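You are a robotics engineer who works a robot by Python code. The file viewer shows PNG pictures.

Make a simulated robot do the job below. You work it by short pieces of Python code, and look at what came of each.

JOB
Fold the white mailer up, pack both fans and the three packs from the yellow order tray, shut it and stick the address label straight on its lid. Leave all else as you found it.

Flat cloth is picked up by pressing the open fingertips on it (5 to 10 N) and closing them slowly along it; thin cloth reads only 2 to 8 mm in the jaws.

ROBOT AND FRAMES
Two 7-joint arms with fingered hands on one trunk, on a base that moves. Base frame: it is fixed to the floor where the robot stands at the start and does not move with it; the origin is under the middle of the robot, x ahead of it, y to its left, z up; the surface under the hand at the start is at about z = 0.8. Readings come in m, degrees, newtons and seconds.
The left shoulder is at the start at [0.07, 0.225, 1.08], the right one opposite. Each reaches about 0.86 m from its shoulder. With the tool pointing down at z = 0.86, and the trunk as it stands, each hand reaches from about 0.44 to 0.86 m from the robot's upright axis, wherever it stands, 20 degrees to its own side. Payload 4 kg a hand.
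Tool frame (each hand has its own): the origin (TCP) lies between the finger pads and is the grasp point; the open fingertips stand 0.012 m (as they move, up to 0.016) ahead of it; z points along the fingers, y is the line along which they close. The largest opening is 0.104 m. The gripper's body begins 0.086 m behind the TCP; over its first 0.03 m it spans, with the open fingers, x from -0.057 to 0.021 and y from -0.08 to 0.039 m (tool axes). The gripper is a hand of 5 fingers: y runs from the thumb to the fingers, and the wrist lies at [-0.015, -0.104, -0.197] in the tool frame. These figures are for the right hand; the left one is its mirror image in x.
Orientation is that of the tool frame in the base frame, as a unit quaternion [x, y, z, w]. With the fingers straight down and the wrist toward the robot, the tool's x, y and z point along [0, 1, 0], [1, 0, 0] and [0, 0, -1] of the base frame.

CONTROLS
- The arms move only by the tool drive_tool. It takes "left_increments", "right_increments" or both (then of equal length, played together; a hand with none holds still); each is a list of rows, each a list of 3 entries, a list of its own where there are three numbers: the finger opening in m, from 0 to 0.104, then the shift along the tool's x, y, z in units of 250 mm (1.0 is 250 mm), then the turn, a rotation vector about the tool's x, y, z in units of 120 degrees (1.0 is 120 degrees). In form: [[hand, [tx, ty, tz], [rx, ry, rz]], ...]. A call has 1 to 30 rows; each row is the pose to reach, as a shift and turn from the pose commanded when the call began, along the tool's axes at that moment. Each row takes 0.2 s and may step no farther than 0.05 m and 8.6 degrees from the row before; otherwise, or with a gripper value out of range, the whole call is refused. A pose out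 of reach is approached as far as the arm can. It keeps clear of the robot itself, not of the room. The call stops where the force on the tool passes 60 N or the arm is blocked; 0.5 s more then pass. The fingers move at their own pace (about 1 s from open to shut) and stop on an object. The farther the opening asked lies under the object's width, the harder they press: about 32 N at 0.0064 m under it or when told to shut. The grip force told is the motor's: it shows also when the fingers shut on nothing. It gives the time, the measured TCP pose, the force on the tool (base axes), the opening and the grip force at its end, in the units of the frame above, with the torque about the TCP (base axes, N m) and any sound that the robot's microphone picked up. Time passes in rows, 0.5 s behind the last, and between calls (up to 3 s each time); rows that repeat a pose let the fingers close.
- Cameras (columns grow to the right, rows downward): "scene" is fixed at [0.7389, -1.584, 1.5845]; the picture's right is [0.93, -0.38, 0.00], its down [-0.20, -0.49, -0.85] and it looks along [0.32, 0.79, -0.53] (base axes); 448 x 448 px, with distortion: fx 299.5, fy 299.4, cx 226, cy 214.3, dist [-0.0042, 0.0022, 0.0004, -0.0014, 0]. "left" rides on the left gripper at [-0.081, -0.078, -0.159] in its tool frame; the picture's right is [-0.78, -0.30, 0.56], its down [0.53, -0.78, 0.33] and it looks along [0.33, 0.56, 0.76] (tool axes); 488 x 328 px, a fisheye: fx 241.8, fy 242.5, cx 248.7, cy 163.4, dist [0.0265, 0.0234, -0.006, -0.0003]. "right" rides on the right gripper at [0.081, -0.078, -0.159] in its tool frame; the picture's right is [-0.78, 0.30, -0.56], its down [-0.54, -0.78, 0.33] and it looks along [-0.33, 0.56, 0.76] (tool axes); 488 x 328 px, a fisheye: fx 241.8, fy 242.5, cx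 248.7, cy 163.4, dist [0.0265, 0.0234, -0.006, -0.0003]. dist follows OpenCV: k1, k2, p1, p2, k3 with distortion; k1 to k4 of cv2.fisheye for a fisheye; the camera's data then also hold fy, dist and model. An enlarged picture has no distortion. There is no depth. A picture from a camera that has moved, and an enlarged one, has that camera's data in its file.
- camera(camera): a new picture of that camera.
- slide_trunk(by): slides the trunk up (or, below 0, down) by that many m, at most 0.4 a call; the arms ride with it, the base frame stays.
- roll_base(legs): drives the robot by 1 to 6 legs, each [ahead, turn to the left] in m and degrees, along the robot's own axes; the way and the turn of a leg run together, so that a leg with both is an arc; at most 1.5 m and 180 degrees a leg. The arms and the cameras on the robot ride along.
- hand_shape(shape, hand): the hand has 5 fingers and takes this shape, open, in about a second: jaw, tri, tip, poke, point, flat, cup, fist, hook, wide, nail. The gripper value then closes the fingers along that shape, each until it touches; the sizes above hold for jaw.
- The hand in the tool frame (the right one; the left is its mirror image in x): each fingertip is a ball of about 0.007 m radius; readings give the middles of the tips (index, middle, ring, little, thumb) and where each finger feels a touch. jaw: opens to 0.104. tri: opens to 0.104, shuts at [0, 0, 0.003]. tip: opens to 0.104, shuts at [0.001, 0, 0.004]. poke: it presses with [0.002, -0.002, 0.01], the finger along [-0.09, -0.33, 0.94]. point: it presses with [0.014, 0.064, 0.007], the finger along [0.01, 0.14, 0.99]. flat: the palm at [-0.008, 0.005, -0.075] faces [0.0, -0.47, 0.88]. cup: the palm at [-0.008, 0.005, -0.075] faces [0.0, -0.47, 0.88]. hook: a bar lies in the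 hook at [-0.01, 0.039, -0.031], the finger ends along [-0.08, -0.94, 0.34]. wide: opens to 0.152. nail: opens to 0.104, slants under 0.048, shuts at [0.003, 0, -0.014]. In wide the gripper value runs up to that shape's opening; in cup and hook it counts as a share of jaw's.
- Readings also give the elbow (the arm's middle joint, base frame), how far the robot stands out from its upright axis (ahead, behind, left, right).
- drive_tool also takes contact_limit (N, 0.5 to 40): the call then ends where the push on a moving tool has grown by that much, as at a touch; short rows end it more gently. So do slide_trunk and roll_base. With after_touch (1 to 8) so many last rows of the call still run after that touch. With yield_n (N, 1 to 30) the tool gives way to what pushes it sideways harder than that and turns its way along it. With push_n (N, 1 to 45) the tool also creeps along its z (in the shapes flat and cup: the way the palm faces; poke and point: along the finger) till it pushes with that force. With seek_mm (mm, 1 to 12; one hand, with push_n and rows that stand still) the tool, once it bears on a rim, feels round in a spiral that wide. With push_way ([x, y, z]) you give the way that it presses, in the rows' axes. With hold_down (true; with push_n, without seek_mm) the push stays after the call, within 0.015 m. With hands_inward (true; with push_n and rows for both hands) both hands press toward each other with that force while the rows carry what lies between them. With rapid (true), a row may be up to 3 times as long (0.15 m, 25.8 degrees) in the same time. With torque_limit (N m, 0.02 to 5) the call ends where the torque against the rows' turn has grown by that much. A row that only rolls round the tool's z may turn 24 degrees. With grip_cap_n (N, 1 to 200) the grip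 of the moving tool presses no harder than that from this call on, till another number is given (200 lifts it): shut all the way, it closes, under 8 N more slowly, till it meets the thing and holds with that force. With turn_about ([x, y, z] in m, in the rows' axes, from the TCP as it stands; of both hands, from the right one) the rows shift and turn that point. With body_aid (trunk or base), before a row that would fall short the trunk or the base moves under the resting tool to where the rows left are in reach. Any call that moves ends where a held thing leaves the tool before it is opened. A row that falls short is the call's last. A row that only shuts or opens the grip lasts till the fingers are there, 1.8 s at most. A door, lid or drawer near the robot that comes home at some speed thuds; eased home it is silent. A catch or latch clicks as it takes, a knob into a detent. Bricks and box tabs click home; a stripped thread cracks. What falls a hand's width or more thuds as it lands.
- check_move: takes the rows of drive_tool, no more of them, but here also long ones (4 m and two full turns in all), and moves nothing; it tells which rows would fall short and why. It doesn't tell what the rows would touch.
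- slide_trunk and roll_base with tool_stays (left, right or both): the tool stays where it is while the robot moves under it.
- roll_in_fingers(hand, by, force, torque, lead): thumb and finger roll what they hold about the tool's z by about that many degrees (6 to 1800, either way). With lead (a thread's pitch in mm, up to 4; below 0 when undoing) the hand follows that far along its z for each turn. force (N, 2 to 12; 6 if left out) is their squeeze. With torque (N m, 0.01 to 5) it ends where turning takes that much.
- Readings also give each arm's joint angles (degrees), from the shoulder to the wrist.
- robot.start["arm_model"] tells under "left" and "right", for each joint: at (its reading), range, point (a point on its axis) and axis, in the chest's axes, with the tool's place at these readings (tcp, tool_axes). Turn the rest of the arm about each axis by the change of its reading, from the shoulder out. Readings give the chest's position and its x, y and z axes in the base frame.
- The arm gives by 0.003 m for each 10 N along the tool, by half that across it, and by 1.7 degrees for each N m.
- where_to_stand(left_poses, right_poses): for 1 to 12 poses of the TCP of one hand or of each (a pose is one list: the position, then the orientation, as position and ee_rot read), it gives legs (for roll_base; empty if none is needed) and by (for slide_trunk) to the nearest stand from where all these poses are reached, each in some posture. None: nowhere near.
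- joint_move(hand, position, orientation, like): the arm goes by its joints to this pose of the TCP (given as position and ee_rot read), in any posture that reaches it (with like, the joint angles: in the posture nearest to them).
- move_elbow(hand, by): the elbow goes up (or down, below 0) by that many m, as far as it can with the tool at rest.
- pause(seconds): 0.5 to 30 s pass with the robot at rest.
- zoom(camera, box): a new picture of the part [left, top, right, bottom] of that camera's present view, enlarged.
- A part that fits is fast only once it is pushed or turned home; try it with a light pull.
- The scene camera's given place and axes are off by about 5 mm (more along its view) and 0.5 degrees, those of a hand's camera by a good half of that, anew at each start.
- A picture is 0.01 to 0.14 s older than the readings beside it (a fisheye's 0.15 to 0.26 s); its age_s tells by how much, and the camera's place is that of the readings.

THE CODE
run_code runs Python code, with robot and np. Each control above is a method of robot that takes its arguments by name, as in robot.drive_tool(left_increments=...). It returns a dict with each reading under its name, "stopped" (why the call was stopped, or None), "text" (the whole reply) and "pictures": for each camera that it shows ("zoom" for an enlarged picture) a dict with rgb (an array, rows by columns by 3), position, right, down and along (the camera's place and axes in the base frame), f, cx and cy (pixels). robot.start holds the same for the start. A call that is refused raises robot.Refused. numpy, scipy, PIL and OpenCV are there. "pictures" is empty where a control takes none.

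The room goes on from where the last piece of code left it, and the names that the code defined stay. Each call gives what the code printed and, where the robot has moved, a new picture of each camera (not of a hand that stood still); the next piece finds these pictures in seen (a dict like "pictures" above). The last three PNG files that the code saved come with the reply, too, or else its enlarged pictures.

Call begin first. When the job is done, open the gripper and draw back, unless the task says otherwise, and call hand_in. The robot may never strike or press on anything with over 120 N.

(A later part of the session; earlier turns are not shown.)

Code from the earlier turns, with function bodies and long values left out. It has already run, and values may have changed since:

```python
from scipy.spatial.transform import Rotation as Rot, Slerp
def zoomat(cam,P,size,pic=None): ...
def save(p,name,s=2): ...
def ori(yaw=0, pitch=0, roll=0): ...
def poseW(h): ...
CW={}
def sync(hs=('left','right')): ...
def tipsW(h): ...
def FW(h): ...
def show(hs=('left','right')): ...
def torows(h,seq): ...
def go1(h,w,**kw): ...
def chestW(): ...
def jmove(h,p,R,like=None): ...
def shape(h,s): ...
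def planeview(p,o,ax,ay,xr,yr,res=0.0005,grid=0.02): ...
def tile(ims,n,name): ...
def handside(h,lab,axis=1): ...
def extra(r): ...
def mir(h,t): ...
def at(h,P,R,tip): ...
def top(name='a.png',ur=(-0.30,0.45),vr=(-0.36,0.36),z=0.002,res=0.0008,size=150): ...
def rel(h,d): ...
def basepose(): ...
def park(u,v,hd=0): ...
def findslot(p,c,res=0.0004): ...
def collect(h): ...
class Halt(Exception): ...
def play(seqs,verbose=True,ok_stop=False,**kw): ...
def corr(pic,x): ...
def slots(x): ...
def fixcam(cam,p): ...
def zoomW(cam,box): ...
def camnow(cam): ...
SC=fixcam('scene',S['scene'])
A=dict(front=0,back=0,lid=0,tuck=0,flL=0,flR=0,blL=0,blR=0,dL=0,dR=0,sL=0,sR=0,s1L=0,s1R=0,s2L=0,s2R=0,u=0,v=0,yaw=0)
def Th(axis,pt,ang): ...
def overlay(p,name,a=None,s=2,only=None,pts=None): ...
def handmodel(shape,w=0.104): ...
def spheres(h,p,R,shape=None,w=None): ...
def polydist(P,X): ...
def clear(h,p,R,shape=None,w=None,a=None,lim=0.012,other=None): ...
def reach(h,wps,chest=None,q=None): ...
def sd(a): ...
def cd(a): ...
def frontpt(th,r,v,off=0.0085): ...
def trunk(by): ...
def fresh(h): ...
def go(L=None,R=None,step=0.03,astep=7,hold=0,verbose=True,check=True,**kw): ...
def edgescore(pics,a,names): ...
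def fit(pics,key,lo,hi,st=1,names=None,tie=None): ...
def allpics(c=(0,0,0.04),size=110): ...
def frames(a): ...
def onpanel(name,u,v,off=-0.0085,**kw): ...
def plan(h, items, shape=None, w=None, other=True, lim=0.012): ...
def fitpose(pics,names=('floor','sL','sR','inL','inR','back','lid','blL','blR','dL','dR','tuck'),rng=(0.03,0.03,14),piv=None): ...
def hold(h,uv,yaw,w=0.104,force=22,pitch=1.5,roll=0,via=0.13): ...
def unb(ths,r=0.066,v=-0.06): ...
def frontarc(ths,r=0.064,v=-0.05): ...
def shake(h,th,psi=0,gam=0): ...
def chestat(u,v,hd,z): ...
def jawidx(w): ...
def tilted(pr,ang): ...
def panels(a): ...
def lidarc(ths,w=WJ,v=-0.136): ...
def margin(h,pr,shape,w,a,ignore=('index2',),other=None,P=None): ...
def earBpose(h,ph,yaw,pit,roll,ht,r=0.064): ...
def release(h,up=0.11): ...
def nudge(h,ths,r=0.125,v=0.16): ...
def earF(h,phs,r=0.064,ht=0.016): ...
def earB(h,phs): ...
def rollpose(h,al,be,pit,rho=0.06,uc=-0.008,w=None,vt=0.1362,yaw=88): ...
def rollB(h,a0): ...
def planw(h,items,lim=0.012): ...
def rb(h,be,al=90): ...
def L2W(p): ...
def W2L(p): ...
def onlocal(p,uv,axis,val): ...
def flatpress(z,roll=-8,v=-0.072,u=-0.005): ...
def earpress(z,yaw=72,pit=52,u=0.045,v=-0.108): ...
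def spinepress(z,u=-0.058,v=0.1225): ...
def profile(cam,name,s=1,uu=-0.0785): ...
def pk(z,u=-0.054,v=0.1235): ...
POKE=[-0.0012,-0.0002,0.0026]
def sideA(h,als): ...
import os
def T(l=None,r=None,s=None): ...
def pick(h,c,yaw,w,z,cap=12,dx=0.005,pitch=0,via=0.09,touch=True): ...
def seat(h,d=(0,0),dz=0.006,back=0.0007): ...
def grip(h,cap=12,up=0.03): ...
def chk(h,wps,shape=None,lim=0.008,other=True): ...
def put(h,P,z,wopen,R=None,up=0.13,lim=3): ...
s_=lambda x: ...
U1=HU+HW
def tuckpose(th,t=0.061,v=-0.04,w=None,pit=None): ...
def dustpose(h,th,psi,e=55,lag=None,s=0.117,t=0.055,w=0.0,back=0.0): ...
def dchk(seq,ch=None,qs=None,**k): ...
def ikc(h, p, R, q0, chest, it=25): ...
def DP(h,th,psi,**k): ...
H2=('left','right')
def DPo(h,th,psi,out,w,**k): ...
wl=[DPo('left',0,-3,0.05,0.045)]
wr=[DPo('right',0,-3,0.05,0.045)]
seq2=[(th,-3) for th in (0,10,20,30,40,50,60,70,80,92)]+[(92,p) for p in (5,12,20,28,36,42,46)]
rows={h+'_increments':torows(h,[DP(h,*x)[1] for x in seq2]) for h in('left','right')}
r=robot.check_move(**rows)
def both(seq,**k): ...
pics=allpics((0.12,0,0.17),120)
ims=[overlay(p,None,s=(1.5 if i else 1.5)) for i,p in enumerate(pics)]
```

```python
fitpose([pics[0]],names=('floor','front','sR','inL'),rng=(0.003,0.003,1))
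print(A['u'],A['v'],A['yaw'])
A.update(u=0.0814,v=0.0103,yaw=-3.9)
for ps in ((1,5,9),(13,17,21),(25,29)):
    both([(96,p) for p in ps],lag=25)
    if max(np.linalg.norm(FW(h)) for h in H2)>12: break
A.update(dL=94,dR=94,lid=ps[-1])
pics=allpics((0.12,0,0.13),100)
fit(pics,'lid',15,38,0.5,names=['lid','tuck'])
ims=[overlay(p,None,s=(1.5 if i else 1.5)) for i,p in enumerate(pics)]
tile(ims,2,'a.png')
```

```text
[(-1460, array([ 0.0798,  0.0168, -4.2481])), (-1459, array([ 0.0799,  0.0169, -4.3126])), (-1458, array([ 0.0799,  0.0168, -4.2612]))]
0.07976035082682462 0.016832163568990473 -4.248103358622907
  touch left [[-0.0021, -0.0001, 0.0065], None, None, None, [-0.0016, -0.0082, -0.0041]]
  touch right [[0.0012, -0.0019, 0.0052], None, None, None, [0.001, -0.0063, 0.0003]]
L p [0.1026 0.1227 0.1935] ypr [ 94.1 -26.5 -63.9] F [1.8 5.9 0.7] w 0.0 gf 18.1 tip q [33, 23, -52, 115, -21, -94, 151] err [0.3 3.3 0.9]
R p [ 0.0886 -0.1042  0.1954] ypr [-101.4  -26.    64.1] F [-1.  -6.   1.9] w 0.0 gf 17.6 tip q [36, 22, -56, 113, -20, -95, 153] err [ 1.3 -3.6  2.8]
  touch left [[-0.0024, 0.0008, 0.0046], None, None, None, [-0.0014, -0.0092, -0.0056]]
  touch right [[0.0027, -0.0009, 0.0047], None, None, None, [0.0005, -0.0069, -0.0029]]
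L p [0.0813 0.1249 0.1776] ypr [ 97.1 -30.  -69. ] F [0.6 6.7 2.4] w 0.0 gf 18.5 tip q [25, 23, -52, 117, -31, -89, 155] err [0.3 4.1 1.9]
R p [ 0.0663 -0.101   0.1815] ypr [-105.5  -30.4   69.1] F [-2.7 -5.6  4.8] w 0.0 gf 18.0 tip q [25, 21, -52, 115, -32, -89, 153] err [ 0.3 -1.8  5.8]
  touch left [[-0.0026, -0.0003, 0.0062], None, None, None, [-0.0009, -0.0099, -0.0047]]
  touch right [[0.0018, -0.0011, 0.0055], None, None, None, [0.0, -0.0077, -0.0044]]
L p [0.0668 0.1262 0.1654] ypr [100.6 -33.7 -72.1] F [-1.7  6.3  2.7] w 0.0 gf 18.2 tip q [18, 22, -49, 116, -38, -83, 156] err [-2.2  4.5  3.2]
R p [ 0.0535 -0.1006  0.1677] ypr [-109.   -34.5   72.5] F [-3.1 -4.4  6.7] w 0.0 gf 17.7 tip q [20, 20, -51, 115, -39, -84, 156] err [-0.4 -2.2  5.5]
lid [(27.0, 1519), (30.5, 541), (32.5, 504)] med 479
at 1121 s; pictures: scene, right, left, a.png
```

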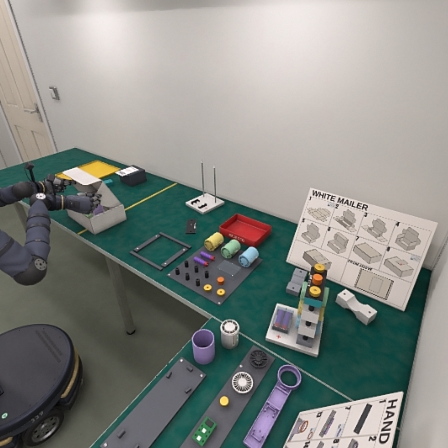

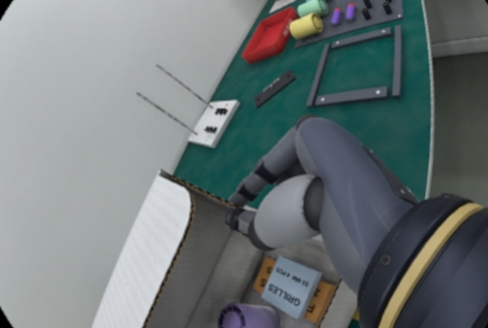

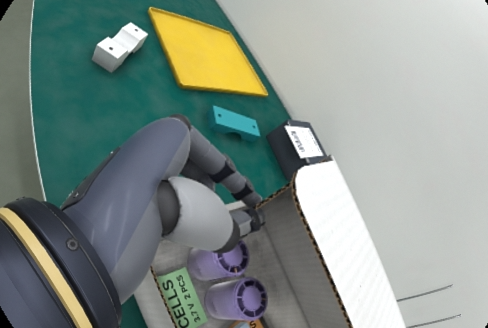

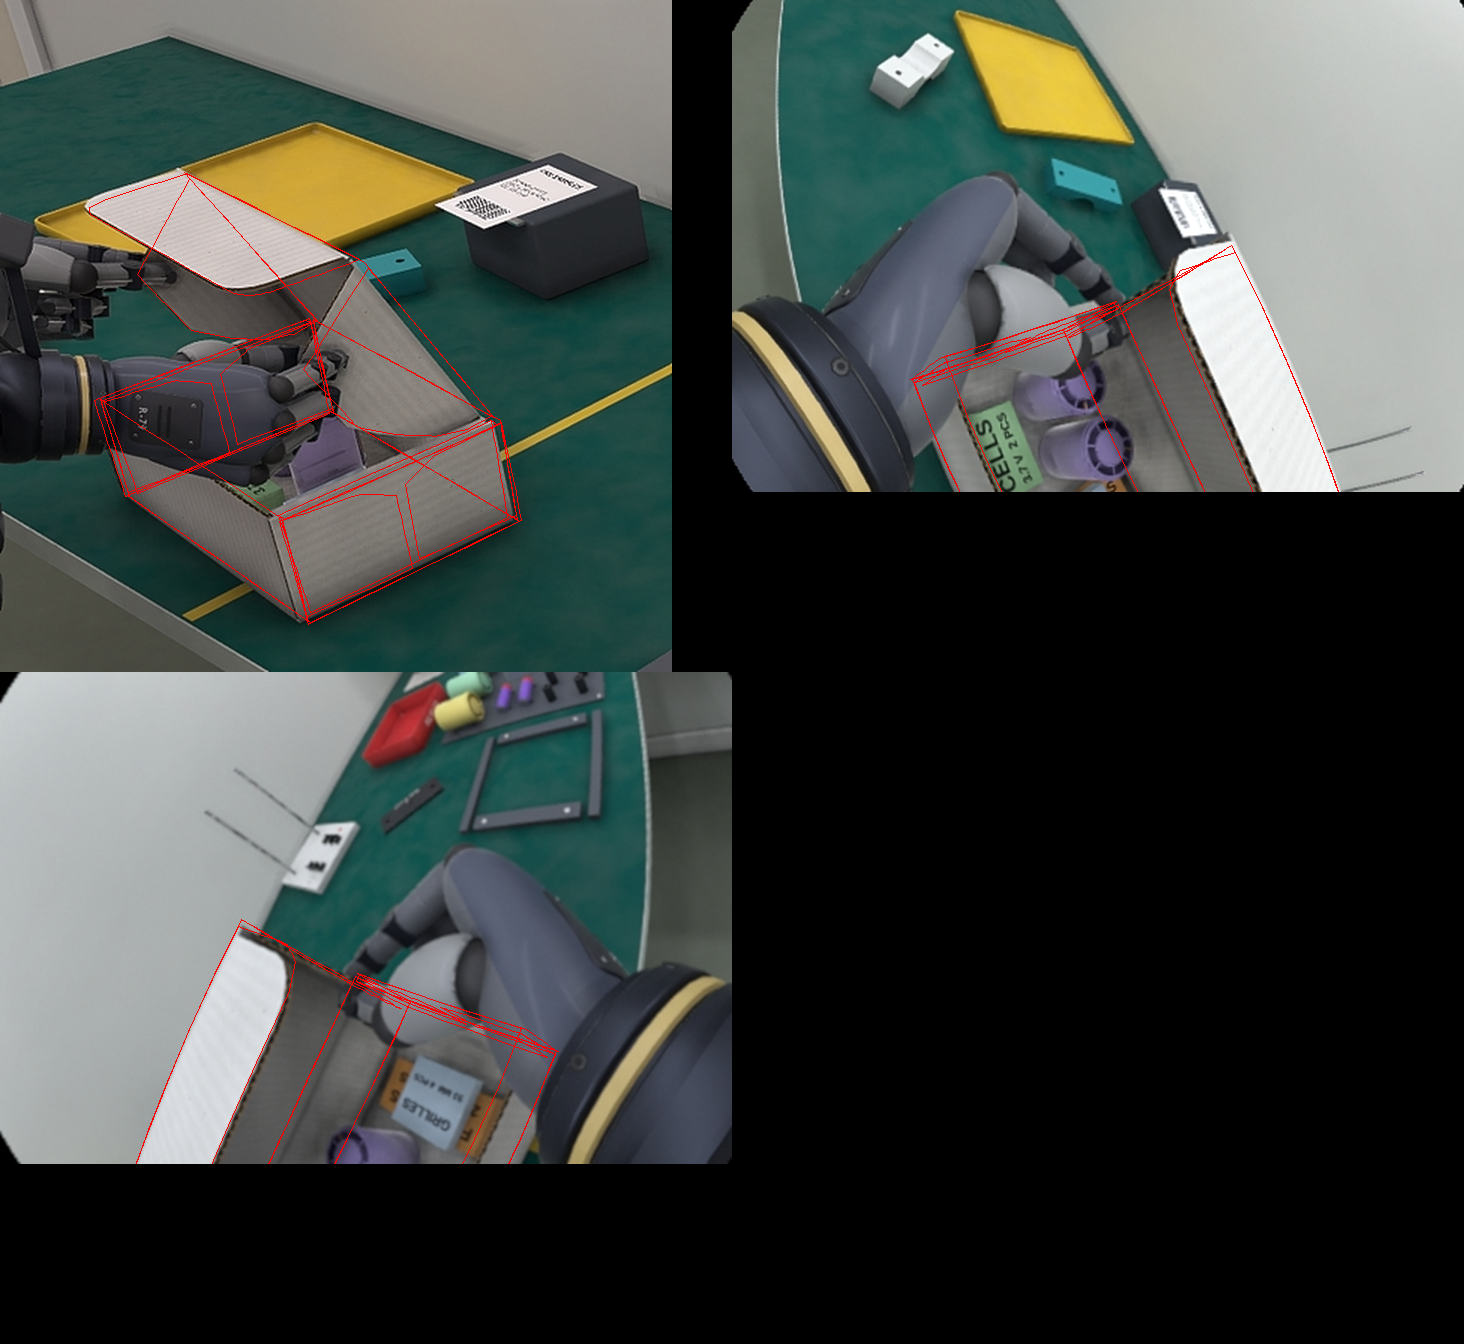

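```python
z=zoomat('scene',L2W([0.04,-0.115,0.09]),40,SC); a=save(z,'a.png',1.6)
z=zoomat('scene',L2W([0.05,0.115,0.09]),40,SC); b=save(z,'b.png',1.6)
z=zoomat('right',L2W([0.0,-0.115,0.12]),110); c=save(z,'c.png',1.5)
z=zoomat('left',L2W([0.0,0.115,0.12]),110); d=save(z,'d.png',1.5)
tile([a,b,c,d],2,'e.png')
for f in 'abcd': os.remove(f+'.png')
B0=dict(A)
fitpose(pics,names=('floor','front','sR','sL','lid','tuck'),rng=(0.004,0.006,1))
for h in H2: print(h,W2L(tipsW(h)[0]).round(4),W2L(tipsW(h)[4]).round(4))
```

```text
[(-3644, array([ 0.0805,  0.0179, -4.512 ])), (-3643, array([ 0.0806,  0.0179, -4.45  ])), (-3621, array([ 0.0819,  0.0176, -5.125 ]))]
left [-0.0168  0.1084  0.1668] [-0.0228  0.0972  0.167 ]
right [-0.0135 -0.1206  0.1683] [-0.0184 -0.109   0.1694]
at 1121 s; pictures: e.png
```

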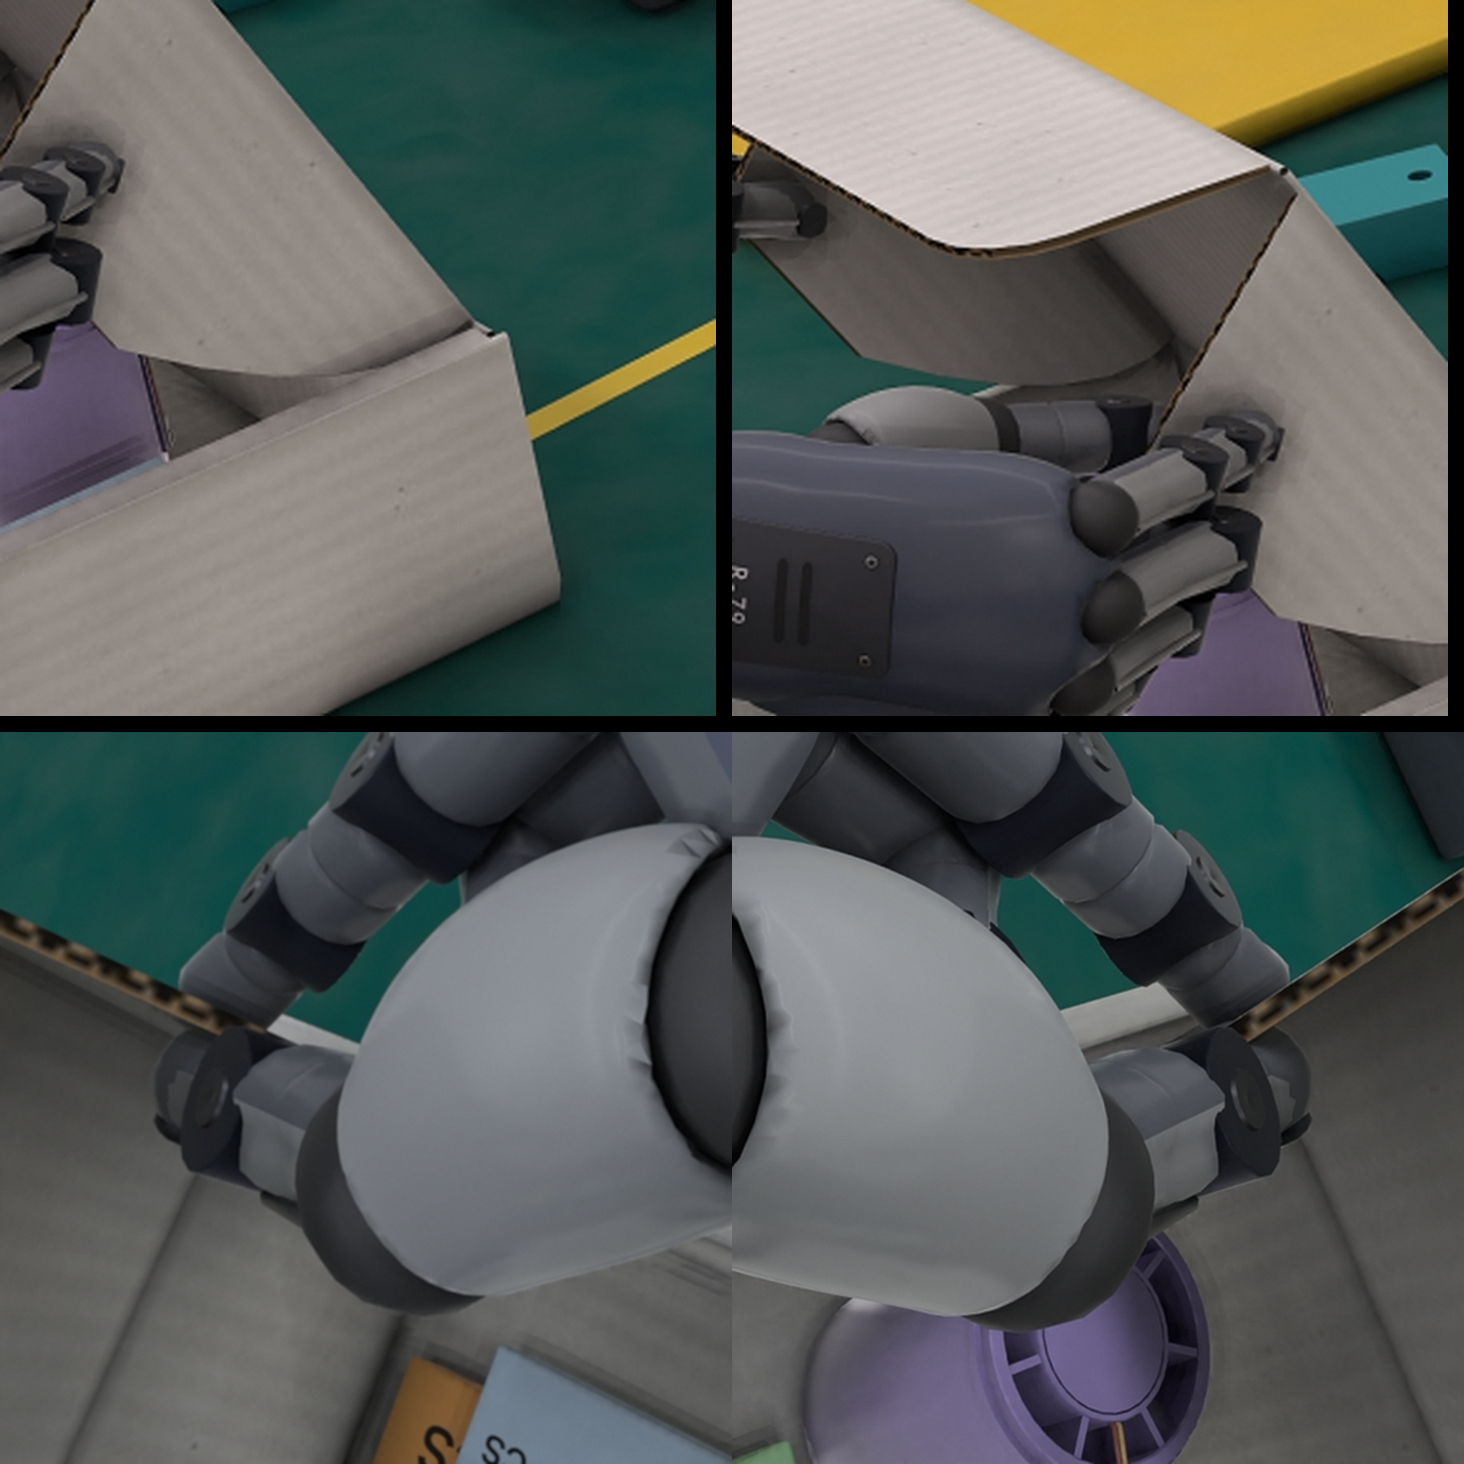

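```python
A.update(u=0.081,v=0.013,yaw=-4.2)
for ps in ((31,33),(35,37),(39,41),(43,45)):
    both([(96,p) for p in ps],lag=25)
    if max(np.linalg.norm(FW(h)) for h in H2)>14: break
B1=dict(A)
A.update(dL=100,dR=91,lid=ps[-1]-2,u=0.0805,v=0.0179,yaw=-4.5)
pics=allpics((0.1,0,0.11),90)
fitpose(pics,names=('floor','front','sR','sL'),rng=(0.004,0.006,1))
fit(pics,'lid',28,50,0.5,names=['lid','tuck'])
ims=[overlay(p,None,s=(1.5 if i else 1.5)) for i,p in enumerate(pics)]
tile(ims,2,'a.png')
z=zoomat('scene',L2W([0.02,-0.115,0.09]),40,SC); a=save(z,'b.png',1.6)
```

```text
touch left [[-0.0023, 0.0, 0.005], None, None, None, [0.0003, -0.0086, -0.0038]]
  touch right [[0.0022, -0.0026, 0.0048], None, None, None, [0.0, -0.0094, -0.0051]]
L p [0.0616 0.1281 0.1569] ypr [103.  -36.7 -73.5] F [-2.   4.5  1.7] w 0.0 gf 17.6 tip q [14, 21, -47, 116, -42, -79, 157] err [-2.3  3.2  2.1]
R p [ 0.0475 -0.0975  0.1603] ypr [-111.8  -37.2   74.3] F [-0.1 -6.7  5.4] w 0.0 gf 18.1 tip q [16, 19, -50, 114, -44, -81, 157] err [-0.2 -2.3  5.5]
  touch left [[-0.0039, -0.0004, 0.0051], None, None, None, [-0.0001, -0.0089, -0.005]]
  touch right [[0.0016, -0.002, 0.0054], None, None, None, [-0.0003, -0.0088, -0.0061]]
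L p [0.0572 0.1276 0.1481] ypr [104.5 -38.5 -75.5] F [-2.4  4.8  2. ] w 0.0 gf 17.5 tip q [11, 21, -46, 115, -46, -76, 159] err [-1.9  2.4  1.1]
R p [ 0.0422 -0.0976  0.1527] ypr [-113.8  -39.4   75.5] F [-4.  -4.8  7.1] w 0.0 gf 18.5 tip q [13, 19, -49, 114, -47, -78, 159] err [-0.6 -2.8  5.7]
  touch left [[-0.002, 0.0, 0.0054], None, None, None, [-0.0002, -0.0082, -0.0038]]
  touch right [[0.002, -0.0017, 0.0048], None, None, None, [0.0005, -0.0088, -0.0065]]
L p [0.0533 0.1281 0.1412] ypr [107.1 -41.4 -76.9] F [-1.4  4.8  1. ] w 0.0 gf 18.3 tip q [7, 19, -44, 114, -50, -71, 159] err [-1.5  2.6  2.2]
R p [ 0.0396 -0.0973  0.1445] ypr [-116.1  -42.1   77.2] F [-3.3 -5.8  6.1] w 0.0 gf 18.4 tip q [9, 17, -46, 113, -52, -73, 160] err [ 0.9 -2.8  5.5]
  touch left [[-0.0024, 0.0002, 0.0064], None, None, None, [-0.0013, -0.0088, -0.0044]]
  touch right [[0.002, -0.002, 0.005], None, None, None, [0.0014, -0.0092, -0.0056]]
L p [0.0494 0.1272 0.1328] ypr [111.5 -46.1 -78.4] F [-0.7  4.9  1. ] w 0.0 gf 18.4 tip q [4, 18, -42, 113, -55, -68, 162] err [-1.7  1.3  2.1]
R p [ 0.0361 -0.0981  0.1357] ypr [-121.1  -46.9   78.8] F [-3.3 -5.3  6.7] w 0.0 gf 18.1 tip q [7, 16, -46, 111, -56, -71, 163] err [ 1.1 -3.9  5. ]
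[(-1921, array([ 0.0786,  0.0162, -4.1376])), (-1921, array([ 0.0785,  0.0161, -4.1485])), (-1887, array([ 0.0788,  0.0175, -3.9479]))]
lid [(42.5, 2257), (31.0, 823), (49.0, 791)] med 791
at 1125 s; pictures: scene, right, left, a.png, b.png
```

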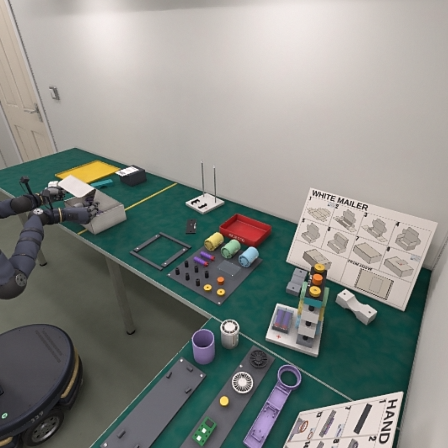

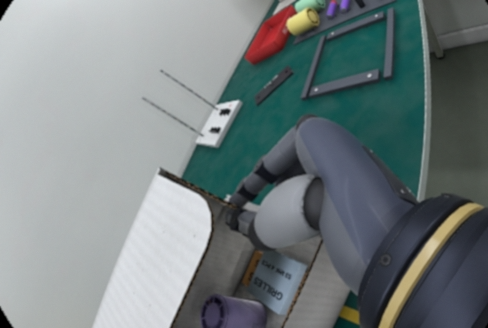

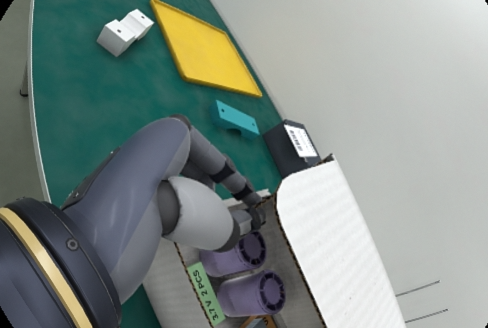

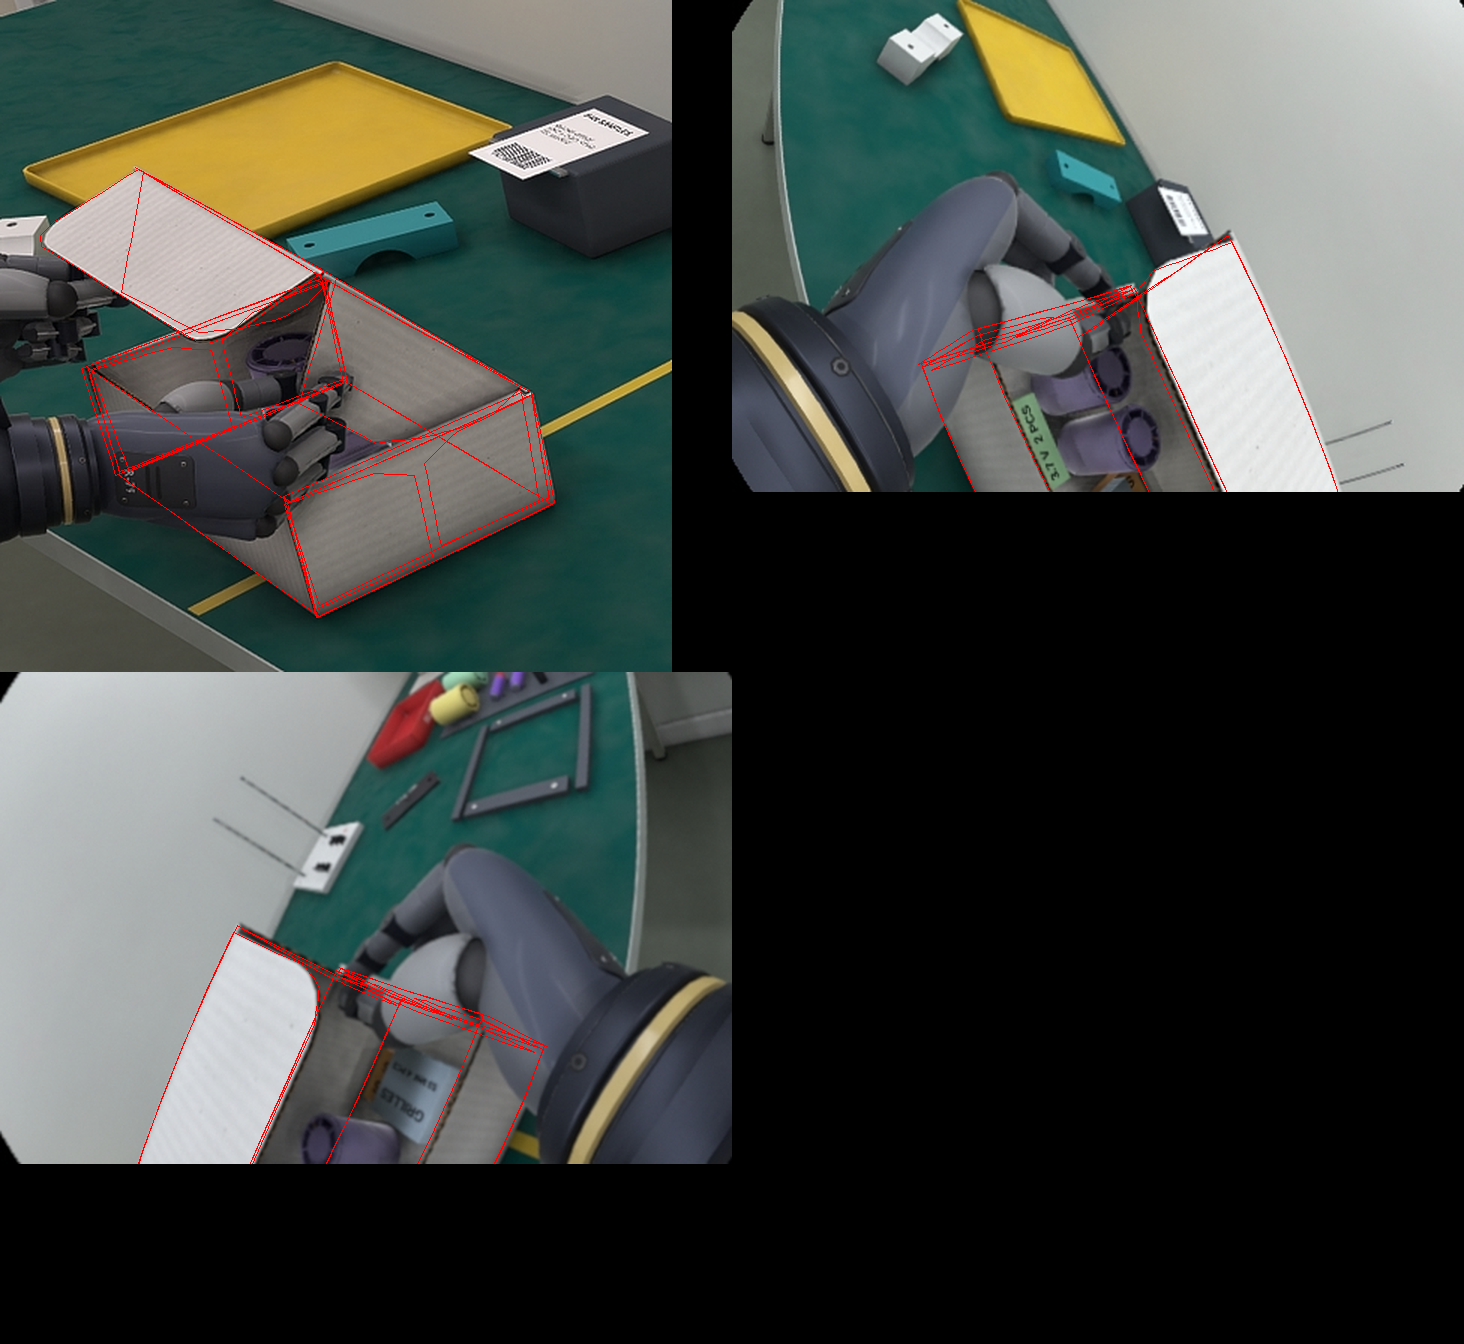

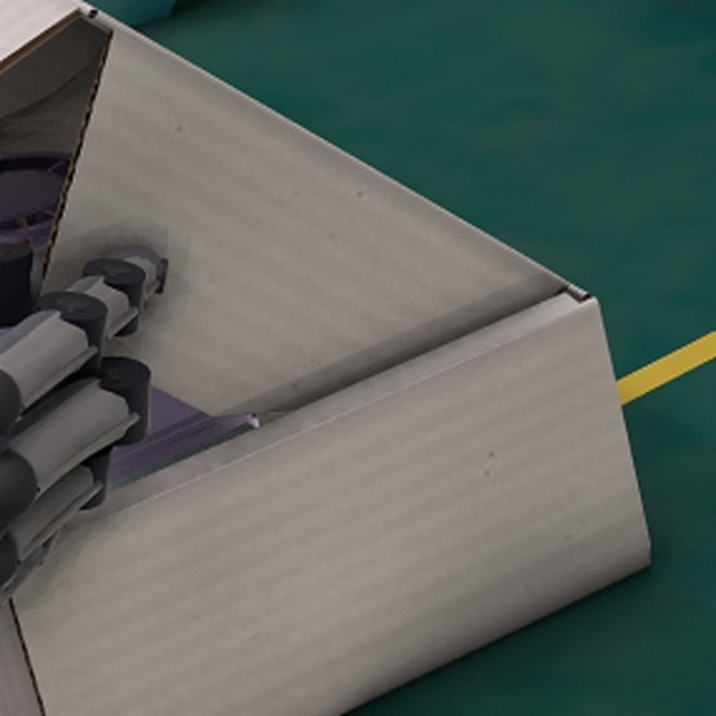

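```python
B2=dict(A); A.update({k:B1[k] for k in('u','v','yaw')}); A['v']=0.015
both([(92,45),(88,45)],lag=25)
A.update(B2); A.update(dL=89,dR=89)
go1('left',[(None,None,0.022)],hold=4,ok_stop=True,grip_cap_n=200); sync('left')
p,R=CW['left']
wp=[(p-R.apply([0,0,0.03])+[0,0,0.002],),(p-R.apply([0,0,0.09])+[0,0.02,0.006],)]
chk('left',wp,lim=0.004)
go1('left',wp,step=0.01,ok_stop=True,hold=1); show(['right'])
pics=allpics((0.1,0,0.11),90)
fit(pics,'lid',28,50,0.5,names=['lid','tuck'])
ims=[overlay(p,None,s=(1.5 if i else 1.5)) for i,p in enumerate(pics)]
tile(ims,2,'a.png')
```

```text
touch left [[-0.002, 0.0003, 0.005], None, None, None, [-0.0018, -0.0071, -0.0025]]
  touch right [[0.0028, -0.0019, 0.0048], None, None, None, [0.0011, -0.0122, -0.0098]]
L p [0.0504 0.1376 0.1325] ypr [ 79.  -18.9 -79. ] F [-0.9  3.5 -0.6] w 0.0 gf 18.1 tip q [4, 24, -42, 115, -51, -63, 158] err [-1.2  1.9  1.9]
R p [ 0.036  -0.1015  0.1356] ypr [-85.7 -17.1  79.3] F [-0.5 -1.3  5.2] w 0.0 gf 18.0 tip q [8, 22, -46, 113, -52, -66, 158] err [ 1.7 -1.3  5. ]
L p [0.0526 0.1357 0.13  ] ypr [ 76.9 -17.  -78.7] F [-0.8  0.3  0.9] w 0.0205 gf 0.1 tip q [5, 24, -42, 114, -51, -62, 158] err [ 0.9 -0.  -0.6]
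[0.04  0.143 0.134] [ 76.9 -17.  -78.7] [3, 25, -42, 117, -51, -63, 157] 0.0 {'dL': ('thumb2', 2)}
L p [-0.0235  0.2015  0.1512] ypr [ 77.4 -17.8 -78.8] F [-0.4 -0.  -0.6] w 0.0205 gf 0.1 tip q [-14, 32, -31, 131, -52, -59, 157] err [ 0.1  1.  -1.7]
R p [ 0.0361 -0.1021  0.1342] ypr [-85.7 -17.1  79.3] F [-0.6 -1.1  4.2] w 0.0001 gf 17.6 tip q [8, 22, -46, 113, -52, -66, 158] err [ 1.8 -2.   3.6]
lid [(43.0, 2490), (32.0, 891), (39.0, 836)] med 758
at 1131 s; pictures: scene, right, left, a.png
```

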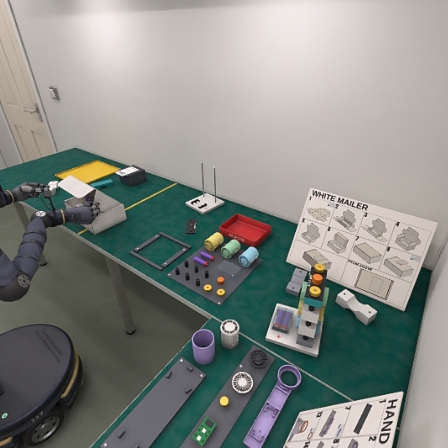

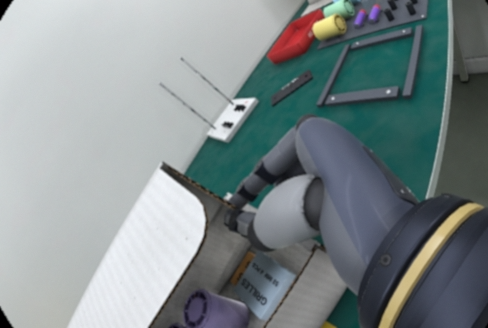

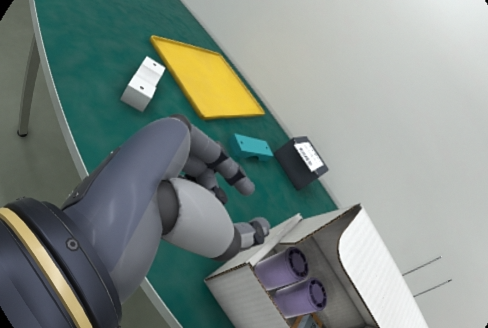

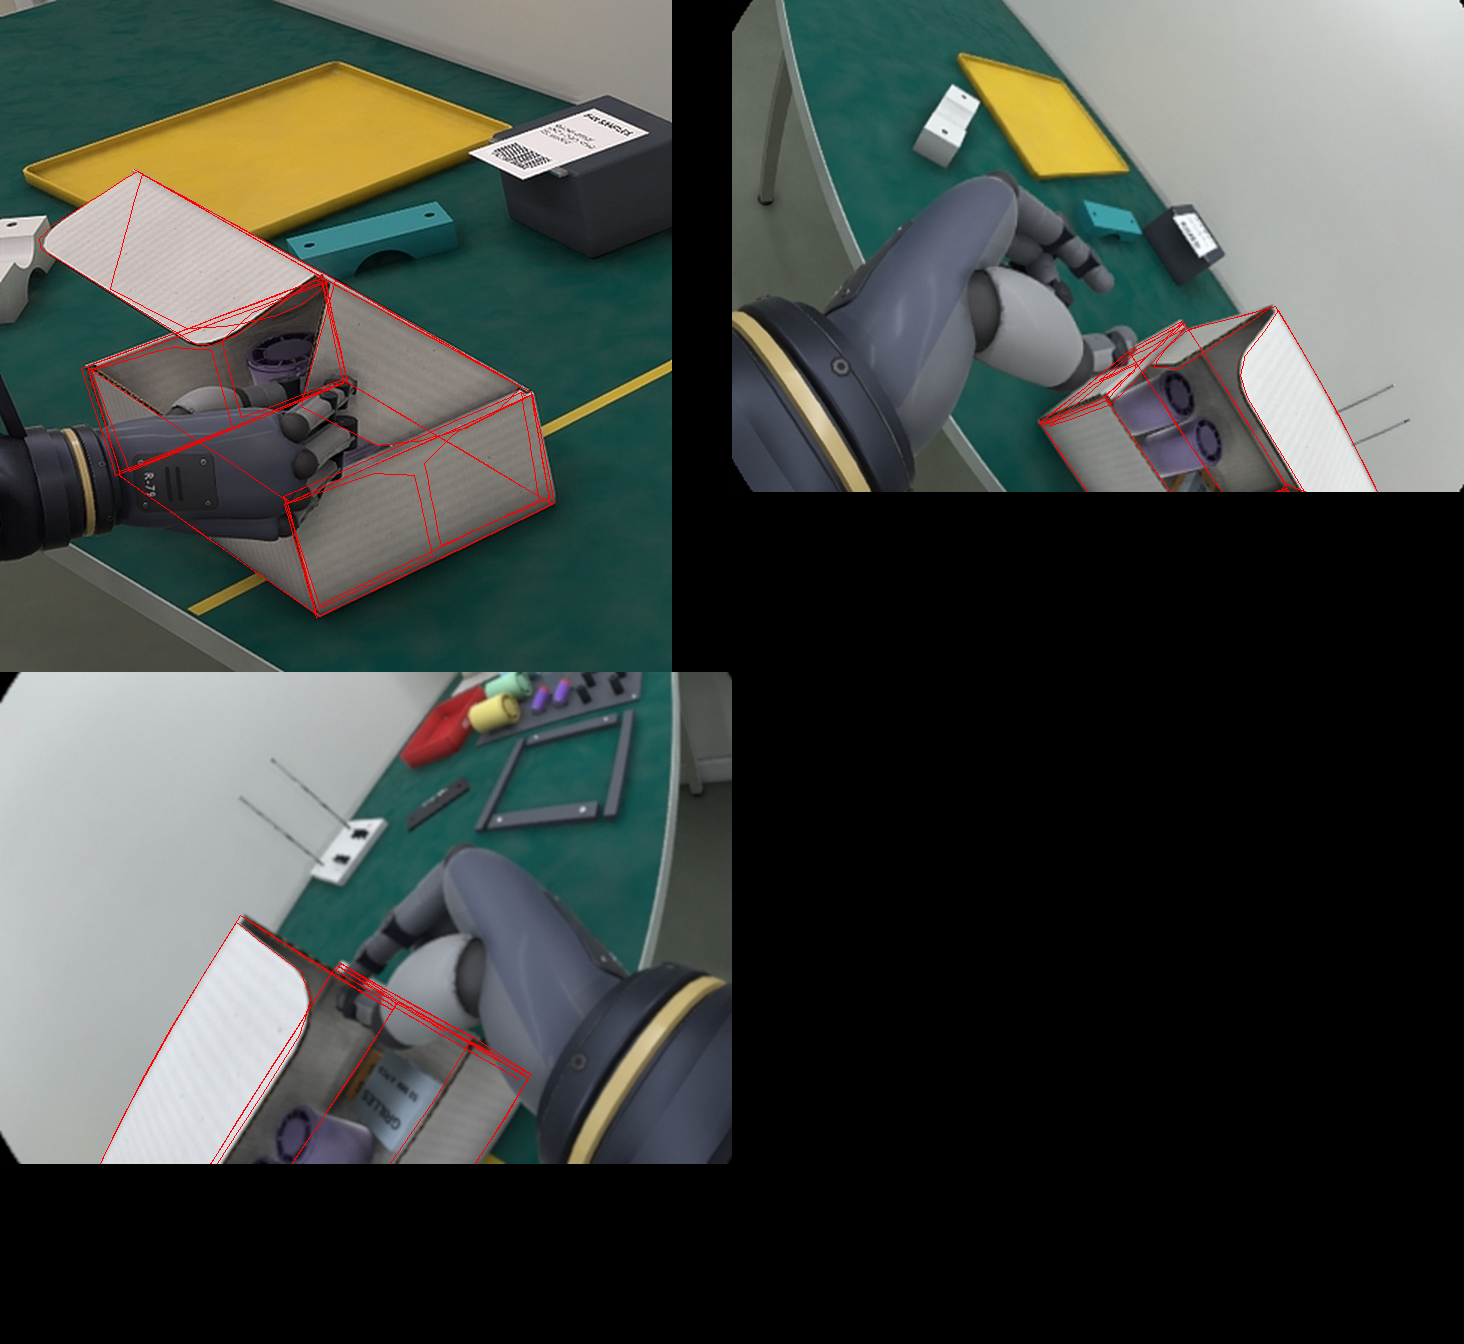

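```python
fitpose(pics,names=('floor','front','sR','sL','lid','tuck'),rng=(0.002,0.002,1))
IDX=lambda w:np.array([-0.006,0.007+w/2,0.003])
def lidA(psi,s=0.105,w=0.09,off=-0.0095,v=0.0):
    kw={'lid':psi}
    C=onpanel('lid',U1+s,v,off=off,**kw)
    rl=np.interp(psi,[40,92],[22,0])
    R=Rot.from_euler('z',A['yaw'],degrees=True)*Rot.from_euler('y',rl,degrees=True)*ori(-90,1.5)
    return (psi,at('left',C,R,[-0.003,0,0.003])+(w,),kw)
def tuckB(psi,th,t=0.052,v=-0.02,off=-0.0085):
    kw={'lid':psi,'tuck':th}
    C=onpanel('tuck',U1+0.16+t,v,off=off,**kw)
    R=ori(A['yaw']+12,np.interp(psi+th,[105,175],[28,60]))
    return ((psi,th),at('right',C,R,POKE)+(0.0,),kw)
cl=[(43,65),(46,78),(49,90),(52,100),(55,106),(58,109),(62,109),(66,109),(68,108)]
ql=reach('left',[lidA(p)[1] for p,t in cl]+[lidA(80)[1],lidA(92)[1]],q=[70,30,-80,80,80,-60,-20]); qr=reach('right',[tuckB(*x)[1] for x in cl],q=[60,30,-90,110,0,-70,90])
for i,x in enumerate(cl):
    l=lidA(x[0]); r=tuckB(*x); a={**A,**r[2]}
    oth=spheres('left',l[1][0],l[1][1],'tip',0.09)
    print(x,ql[i],clear('left',l[1][0],l[1][1],'tip',0.09,a,0.008),qr[i],clear('right',r[1][0],r[1][1],'poke',0,a,0.008,oth), 'tip',W2L(onpanel('tuck',U1+0.237,0,off=0,**r[2])).round(3))
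print(ql[-2:])
```

```text
[(-4792, array([ 0.0791,  0.0168, -4.4026])), (-4790, array([ 0.0791,  0.0167, -4.4336])), (-4758, array([ 0.0789,  0.0169, -4.2868]))]
(43, 65) ([79, 2, -71, 25, 111, -90, -62], 0.0) {'lid': ('index2', 1)} ([67, 30, -89, 127, 2, -87, 84], 0.0) {'tuck': ('index2', 0)} tip [-0.094  0.     0.181]
(46, 78) ([77, 6, -71, 33, 111, -88, -60], 0.0) {'lid': ('index2', 1)} ([62, 30, -94, 126, -14, -85, 89], 0.0) {'tuck': ('index2', -1)} tip [-0.092  0.     0.156]
(49, 90) ([76, 8, -71, 38, 110, -85, -58], 0.0) {'lid': ('thumb2', 1)} ([58, 30, -98, 123, -27, -84, 93], 0.0) {'tuck': ('index2', -2)} tip [-0.085  0.     0.135]
(52, 100) ([75, 10, -71, 43, 110, -83, -56], 0.0) {'lid': ('thumb2', 1)} ([55, 30, -101, 119, -38, -83, 98], 0.0) {'tuck': ('index2', -3)} tip [-0.077  0.     0.118]
(55, 106) ([75, 12, -72, 47, 109, -81, -55], 0.0) {'lid': ('thumb2', 1)} ([54, 29, -103, 115, -45, -83, 102], 0.0) {'tuck': ('index2', -3)} tip [-0.071 -0.     0.106]
(58, 109) ([74, 14, -72, 51, 108, -80, -54], 0.0) {'lid': ('thumb2', 1)} ([52, 29, -105, 113, -50, -83, 104], 0.0) {'tuck': ('index2', -4)} tip [-0.068  0.     0.097]
(62, 109) ([73, 15, -72, 55, 107, -77, -53], 0.0) {'lid': ('thumb2', 1)} ([51, 28, -106, 110, -53, -84, 107], 0.0) {'tuck': ('index2', -4)} tip [-0.069 -0.     0.086]
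(66, 109) ([72, 17, -73, 59, 106, -75, -52], 0.0) {'lid': ('thumb2', 1)} ([49, 27, -107, 107, -57, -85, 109], 0.0) {'tuck': ('index2', -4)} tip [-0.069 -0.     0.076]
(68, 108) ([71, 18, -73, 60, 105, -74, -52], 0.0) {'lid': ('thumb2', 1)} ([49, 27, -107, 106, -57, -85, 110], 0.0) {'tuck': ('index2', -4)} tip [-0.07 -0.    0.07]
[([69, 21, -74, 68, 101, -67, -51], 0.0), ([67, 24, -75, 74, 97, -61, -50], 0.0)]
at 1131 s; pictures: none, as the robot has not moved
```

```python
def lidA(psi,s=0.108,w=0.09,off=-0.0088,v=0.0):
    kw={'lid':psi}
    C=onpanel('lid',U1+s,v,off=off,**kw)
    rl=np.interp(psi,[40,80],[10,0])
    R=Rot.from_euler('z',A['yaw'],degrees=True)*Rot.from_euler('y',rl,degrees=True)*ori(-88,1.5)
    return (psi,at('left',C,R,[-0.001,0,0.003])+(w,),kw)
p,R,w=lidA(43,off=-0.025)[1]
wp=[([0.02,0.27,0.2],ori(-5,20,-35)),([0.06,0.26,0.25],ori(-50,5),w),([0.09,0.13,0.25],ori(-88,2)),(p+[0,0,0.05],R),(p,R)]
assert not chk('left',wp)
go1('left',wp[:-1],astep=6,hold=1); sync('left')
go1('left',wp[-1:],step=0.01,hold=1); sync('left')
print([ (np.linalg.inv(frames(A)['lid'])@np.r_[tipsW('left')[i],1]).round(4) for i in (0,4)])
```

```text
L p [0.1113 0.0162 0.2323] ypr [-92.6   1.5  -9.3] F [-0.5 -0.3 -0.5] w 0.0942 gf 0.1 tip q [78, 12, -60, 51, 98, -86, -49] err [-1.7  1.9 -0.4]
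L p [0.115  0.0132 0.1823] ypr [-92.6   1.1  -9.5] F [-0.6 -0.7 -0.2] w 0.0942 gf 0.0 tip q [74, 10, -60, 48, 96, -83, -54] err [ 2.  -1.1 -0.4]
[array([ 0.2675, -0.0515, -0.0271,  1.    ]), array([ 0.2689,  0.0522, -0.0237,  1.    ])]
at 1140 s; pictures: scene, left
```

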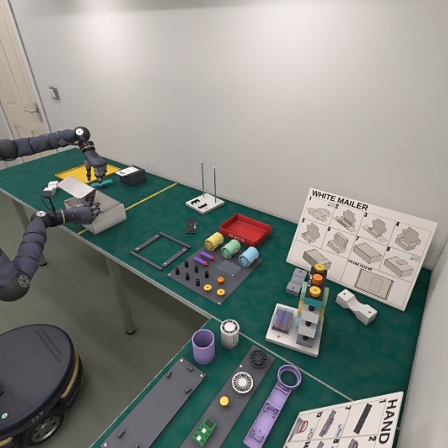

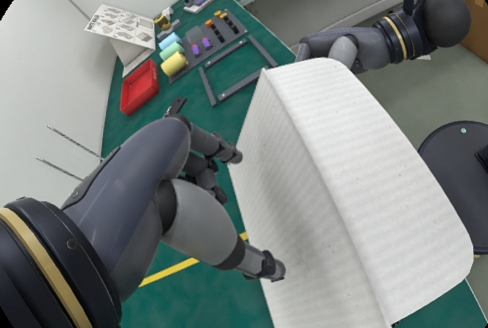

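```python
def lidco(h,ids=(0,4),name='lid',**kw): return [(np.linalg.inv(frames({**A,**kw})[name])@np.r_[tipsW(h)[i],1])[:3].round(4) for i in ids]
go1('left',[lidA(43,off=-0.008)[1]],step=0.003,hold=1,contact_limit=2.5); print(lidco('left'))
go1('right',[(None,None,0.022)],hold=4,ok_stop=True,grip_cap_n=200); sync('right'); show(['left'])
p,R=CW['right']
wp=[(p-R.apply([0,0,0.03])+[0,0,0.002],),(p-R.apply([0,0,0.09])+[0,-0.02,0.006],),([-0.07,-0.17,0.19],ori(0,35,35))]
chk('right',wp,lim=0.004)
go1('right',wp,step=0.012,ok_stop=True,hold=1); show(['left'])
go1('right',[([-0.06,-0.16,0.22],ori(15,30))],hold=1)
shape('right','poke'); sync('right')
pics=allpics((0.08,0,0.11),90)
fitpose(pics,names=('floor','front','sR','sL'),rng=(0.002,0.002,1))
fit(pics,'lid',28,50,0.5,names=['lid','tuck']); fit(pics,'tuck',55,75,1)
ims=[overlay(p,None,s=(1.5 if i else 1.5)) for i,p in enumerate(pics)]
tile(ims,2,'a.png')
```

```text
touch left [None, None, None, None, [-0.004, -0.0555, 0.0088]]
L p [0.0996 0.015  0.1707] ypr [-92.7   1.   -8.8] F [0.4 0.5 0.7] w 0.0942 gf 0.0 tip q [71, 13, -60, 56, 95, -81, -50] err [-0.6 -0.2 -0.8]
[array([ 0.2689, -0.0508, -0.0078]), array([ 0.2694,  0.0529, -0.006 ])]
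R p [ 0.0363 -0.0998  0.1303] ypr [-85.1 -17.4  78.5] F [-0.3  0.2  0. ] w 0.0248 gf 0.1 tip q [8, 22, -46, 113, -51, -66, 158] err [ 1.9  0.4 -0.3]
L p [0.1001 0.015  0.1704] ypr [-92.7   1.   -8.8] F [ 0.5 -0.7  0.1] w 0.0923 gf 0.1 tip q [71, 13, -60, 56, 95, -81, -50] err [-0.2 -0.3 -1.1]
[ 0.023 -0.105  0.134] [-85.1 -17.4  78.5] [6, 24, -46, 116, -51, -66, 158] 0.0 {'dR': ('thumb2', -1)}
R p [-0.0713 -0.1704  0.1896] ypr [-0.1 35.2 35.2] F [-0.5  0.1 -1.1] w 0.0248 gf 0.0 tip q [5, 72, -42, 142, -26, -48, 121] err [-1.3 -0.4 -0.4]
L p [0.1007 0.0142 0.1716] ypr [-92.3   1.   -8.9] F [ 1.6 -0.2  0.9] w 0.0925 gf 0.0 tip q [72, 14, -62, 56, 97, -80, -50] err [ 0.4 -1.   0.1]
Traceback (most recent call last):
  File "code165", line 8, in <module>
    go1('right',[([-0.06,-0.16,0.22],ori(15,30))],hold=1)
    ~~~^^^^^^^^^^^^^^^^^^^^^^^^^^^^^^^^^^^^^^^^^^^^^^^^^^
  File "code8", line 68, in go1
    def go1(h,w,**kw): return go(**{('L' if h=='left' else 'R'):w},**kw)
                              ~~^^^^^^^^^^^^^^^^^^^^^^^^^^^^^^^^^^^^^^^^
  File "code25", line 10, in go
    if e>0.002: raise Halt('IK %s %s %s %s %s'%(h,x[0].round(3),angles(x[1]),q,e))
                ^^^^^^^^^^^^^^^^^^^^^^^^^^^^^^^^^^^^^^^^^^^^^^^^^^^^^^^^^^^^^^^^^^
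Halt: IK right [-0.063 -0.163  0.21 ] [ 9.9 32.6 11.5] [18, 71, -42, 144, 0, -49, 81] 0.005
at 1149 s; pictures: scene, right, left
```

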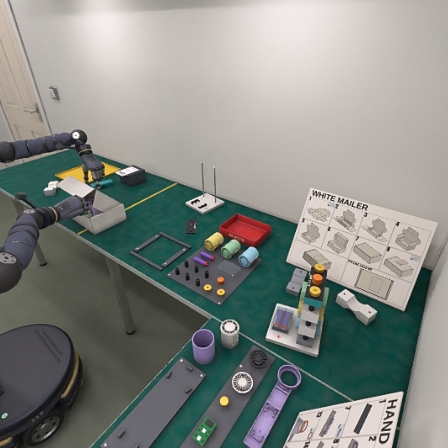

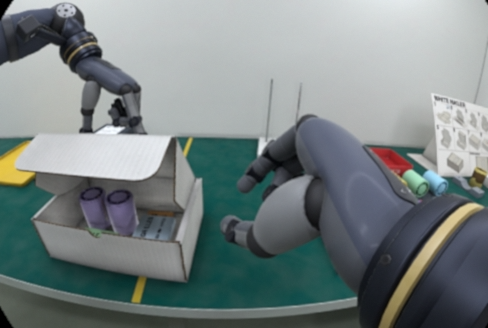

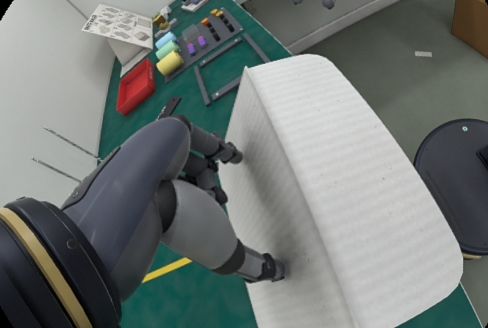

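```python
shape('right','poke'); sync('right')
pics=allpics((0.08,0,0.11),90)
fitpose(pics,names=('floor','front','sR','sL'),rng=(0.002,0.002,1))
fit(pics,'lid',28,50,0.5,names=['lid','tuck']); fit(pics,'tuck',55,75,1)
ims=[overlay(p,None,s=(1.5 if i else 1.5)) for i,p in enumerate(pics)]
tile(ims,2,'a.png')
print(tipsW('right')[0],poseW('right')[0]+poseW('right')[1].apply(POKE))
x=tuckB(A['lid'],A['tuck'],off=-0.028)[1]
wp=[([-0.01,-0.17,0.22],ori(5,30,20)),([0.015,-0.10,0.235],ori(8,28,0)),x]
chk('right',wp)
```

```text
>> left_touch: [-, -, -, -, [-0.0038, -0.0591, 0.0087]]
[(-3147, array([ 0.0787,  0.0167, -3.9123])), (-3110, array([ 0.0791,  0.0163, -3.6577])), (-3110, array([ 0.079 ,  0.0164, -3.61  ]))]
lid [(43.5, 2993), (39.0, 1041), (30.0, 982)] med 965
tuck [(65.0, 1509)] med 837
[-0.06354139 -0.16782498  0.19000168] [-0.06989746 -0.1699857   0.18717825]
at 1150 s; pictures: scene, right, a.png
```

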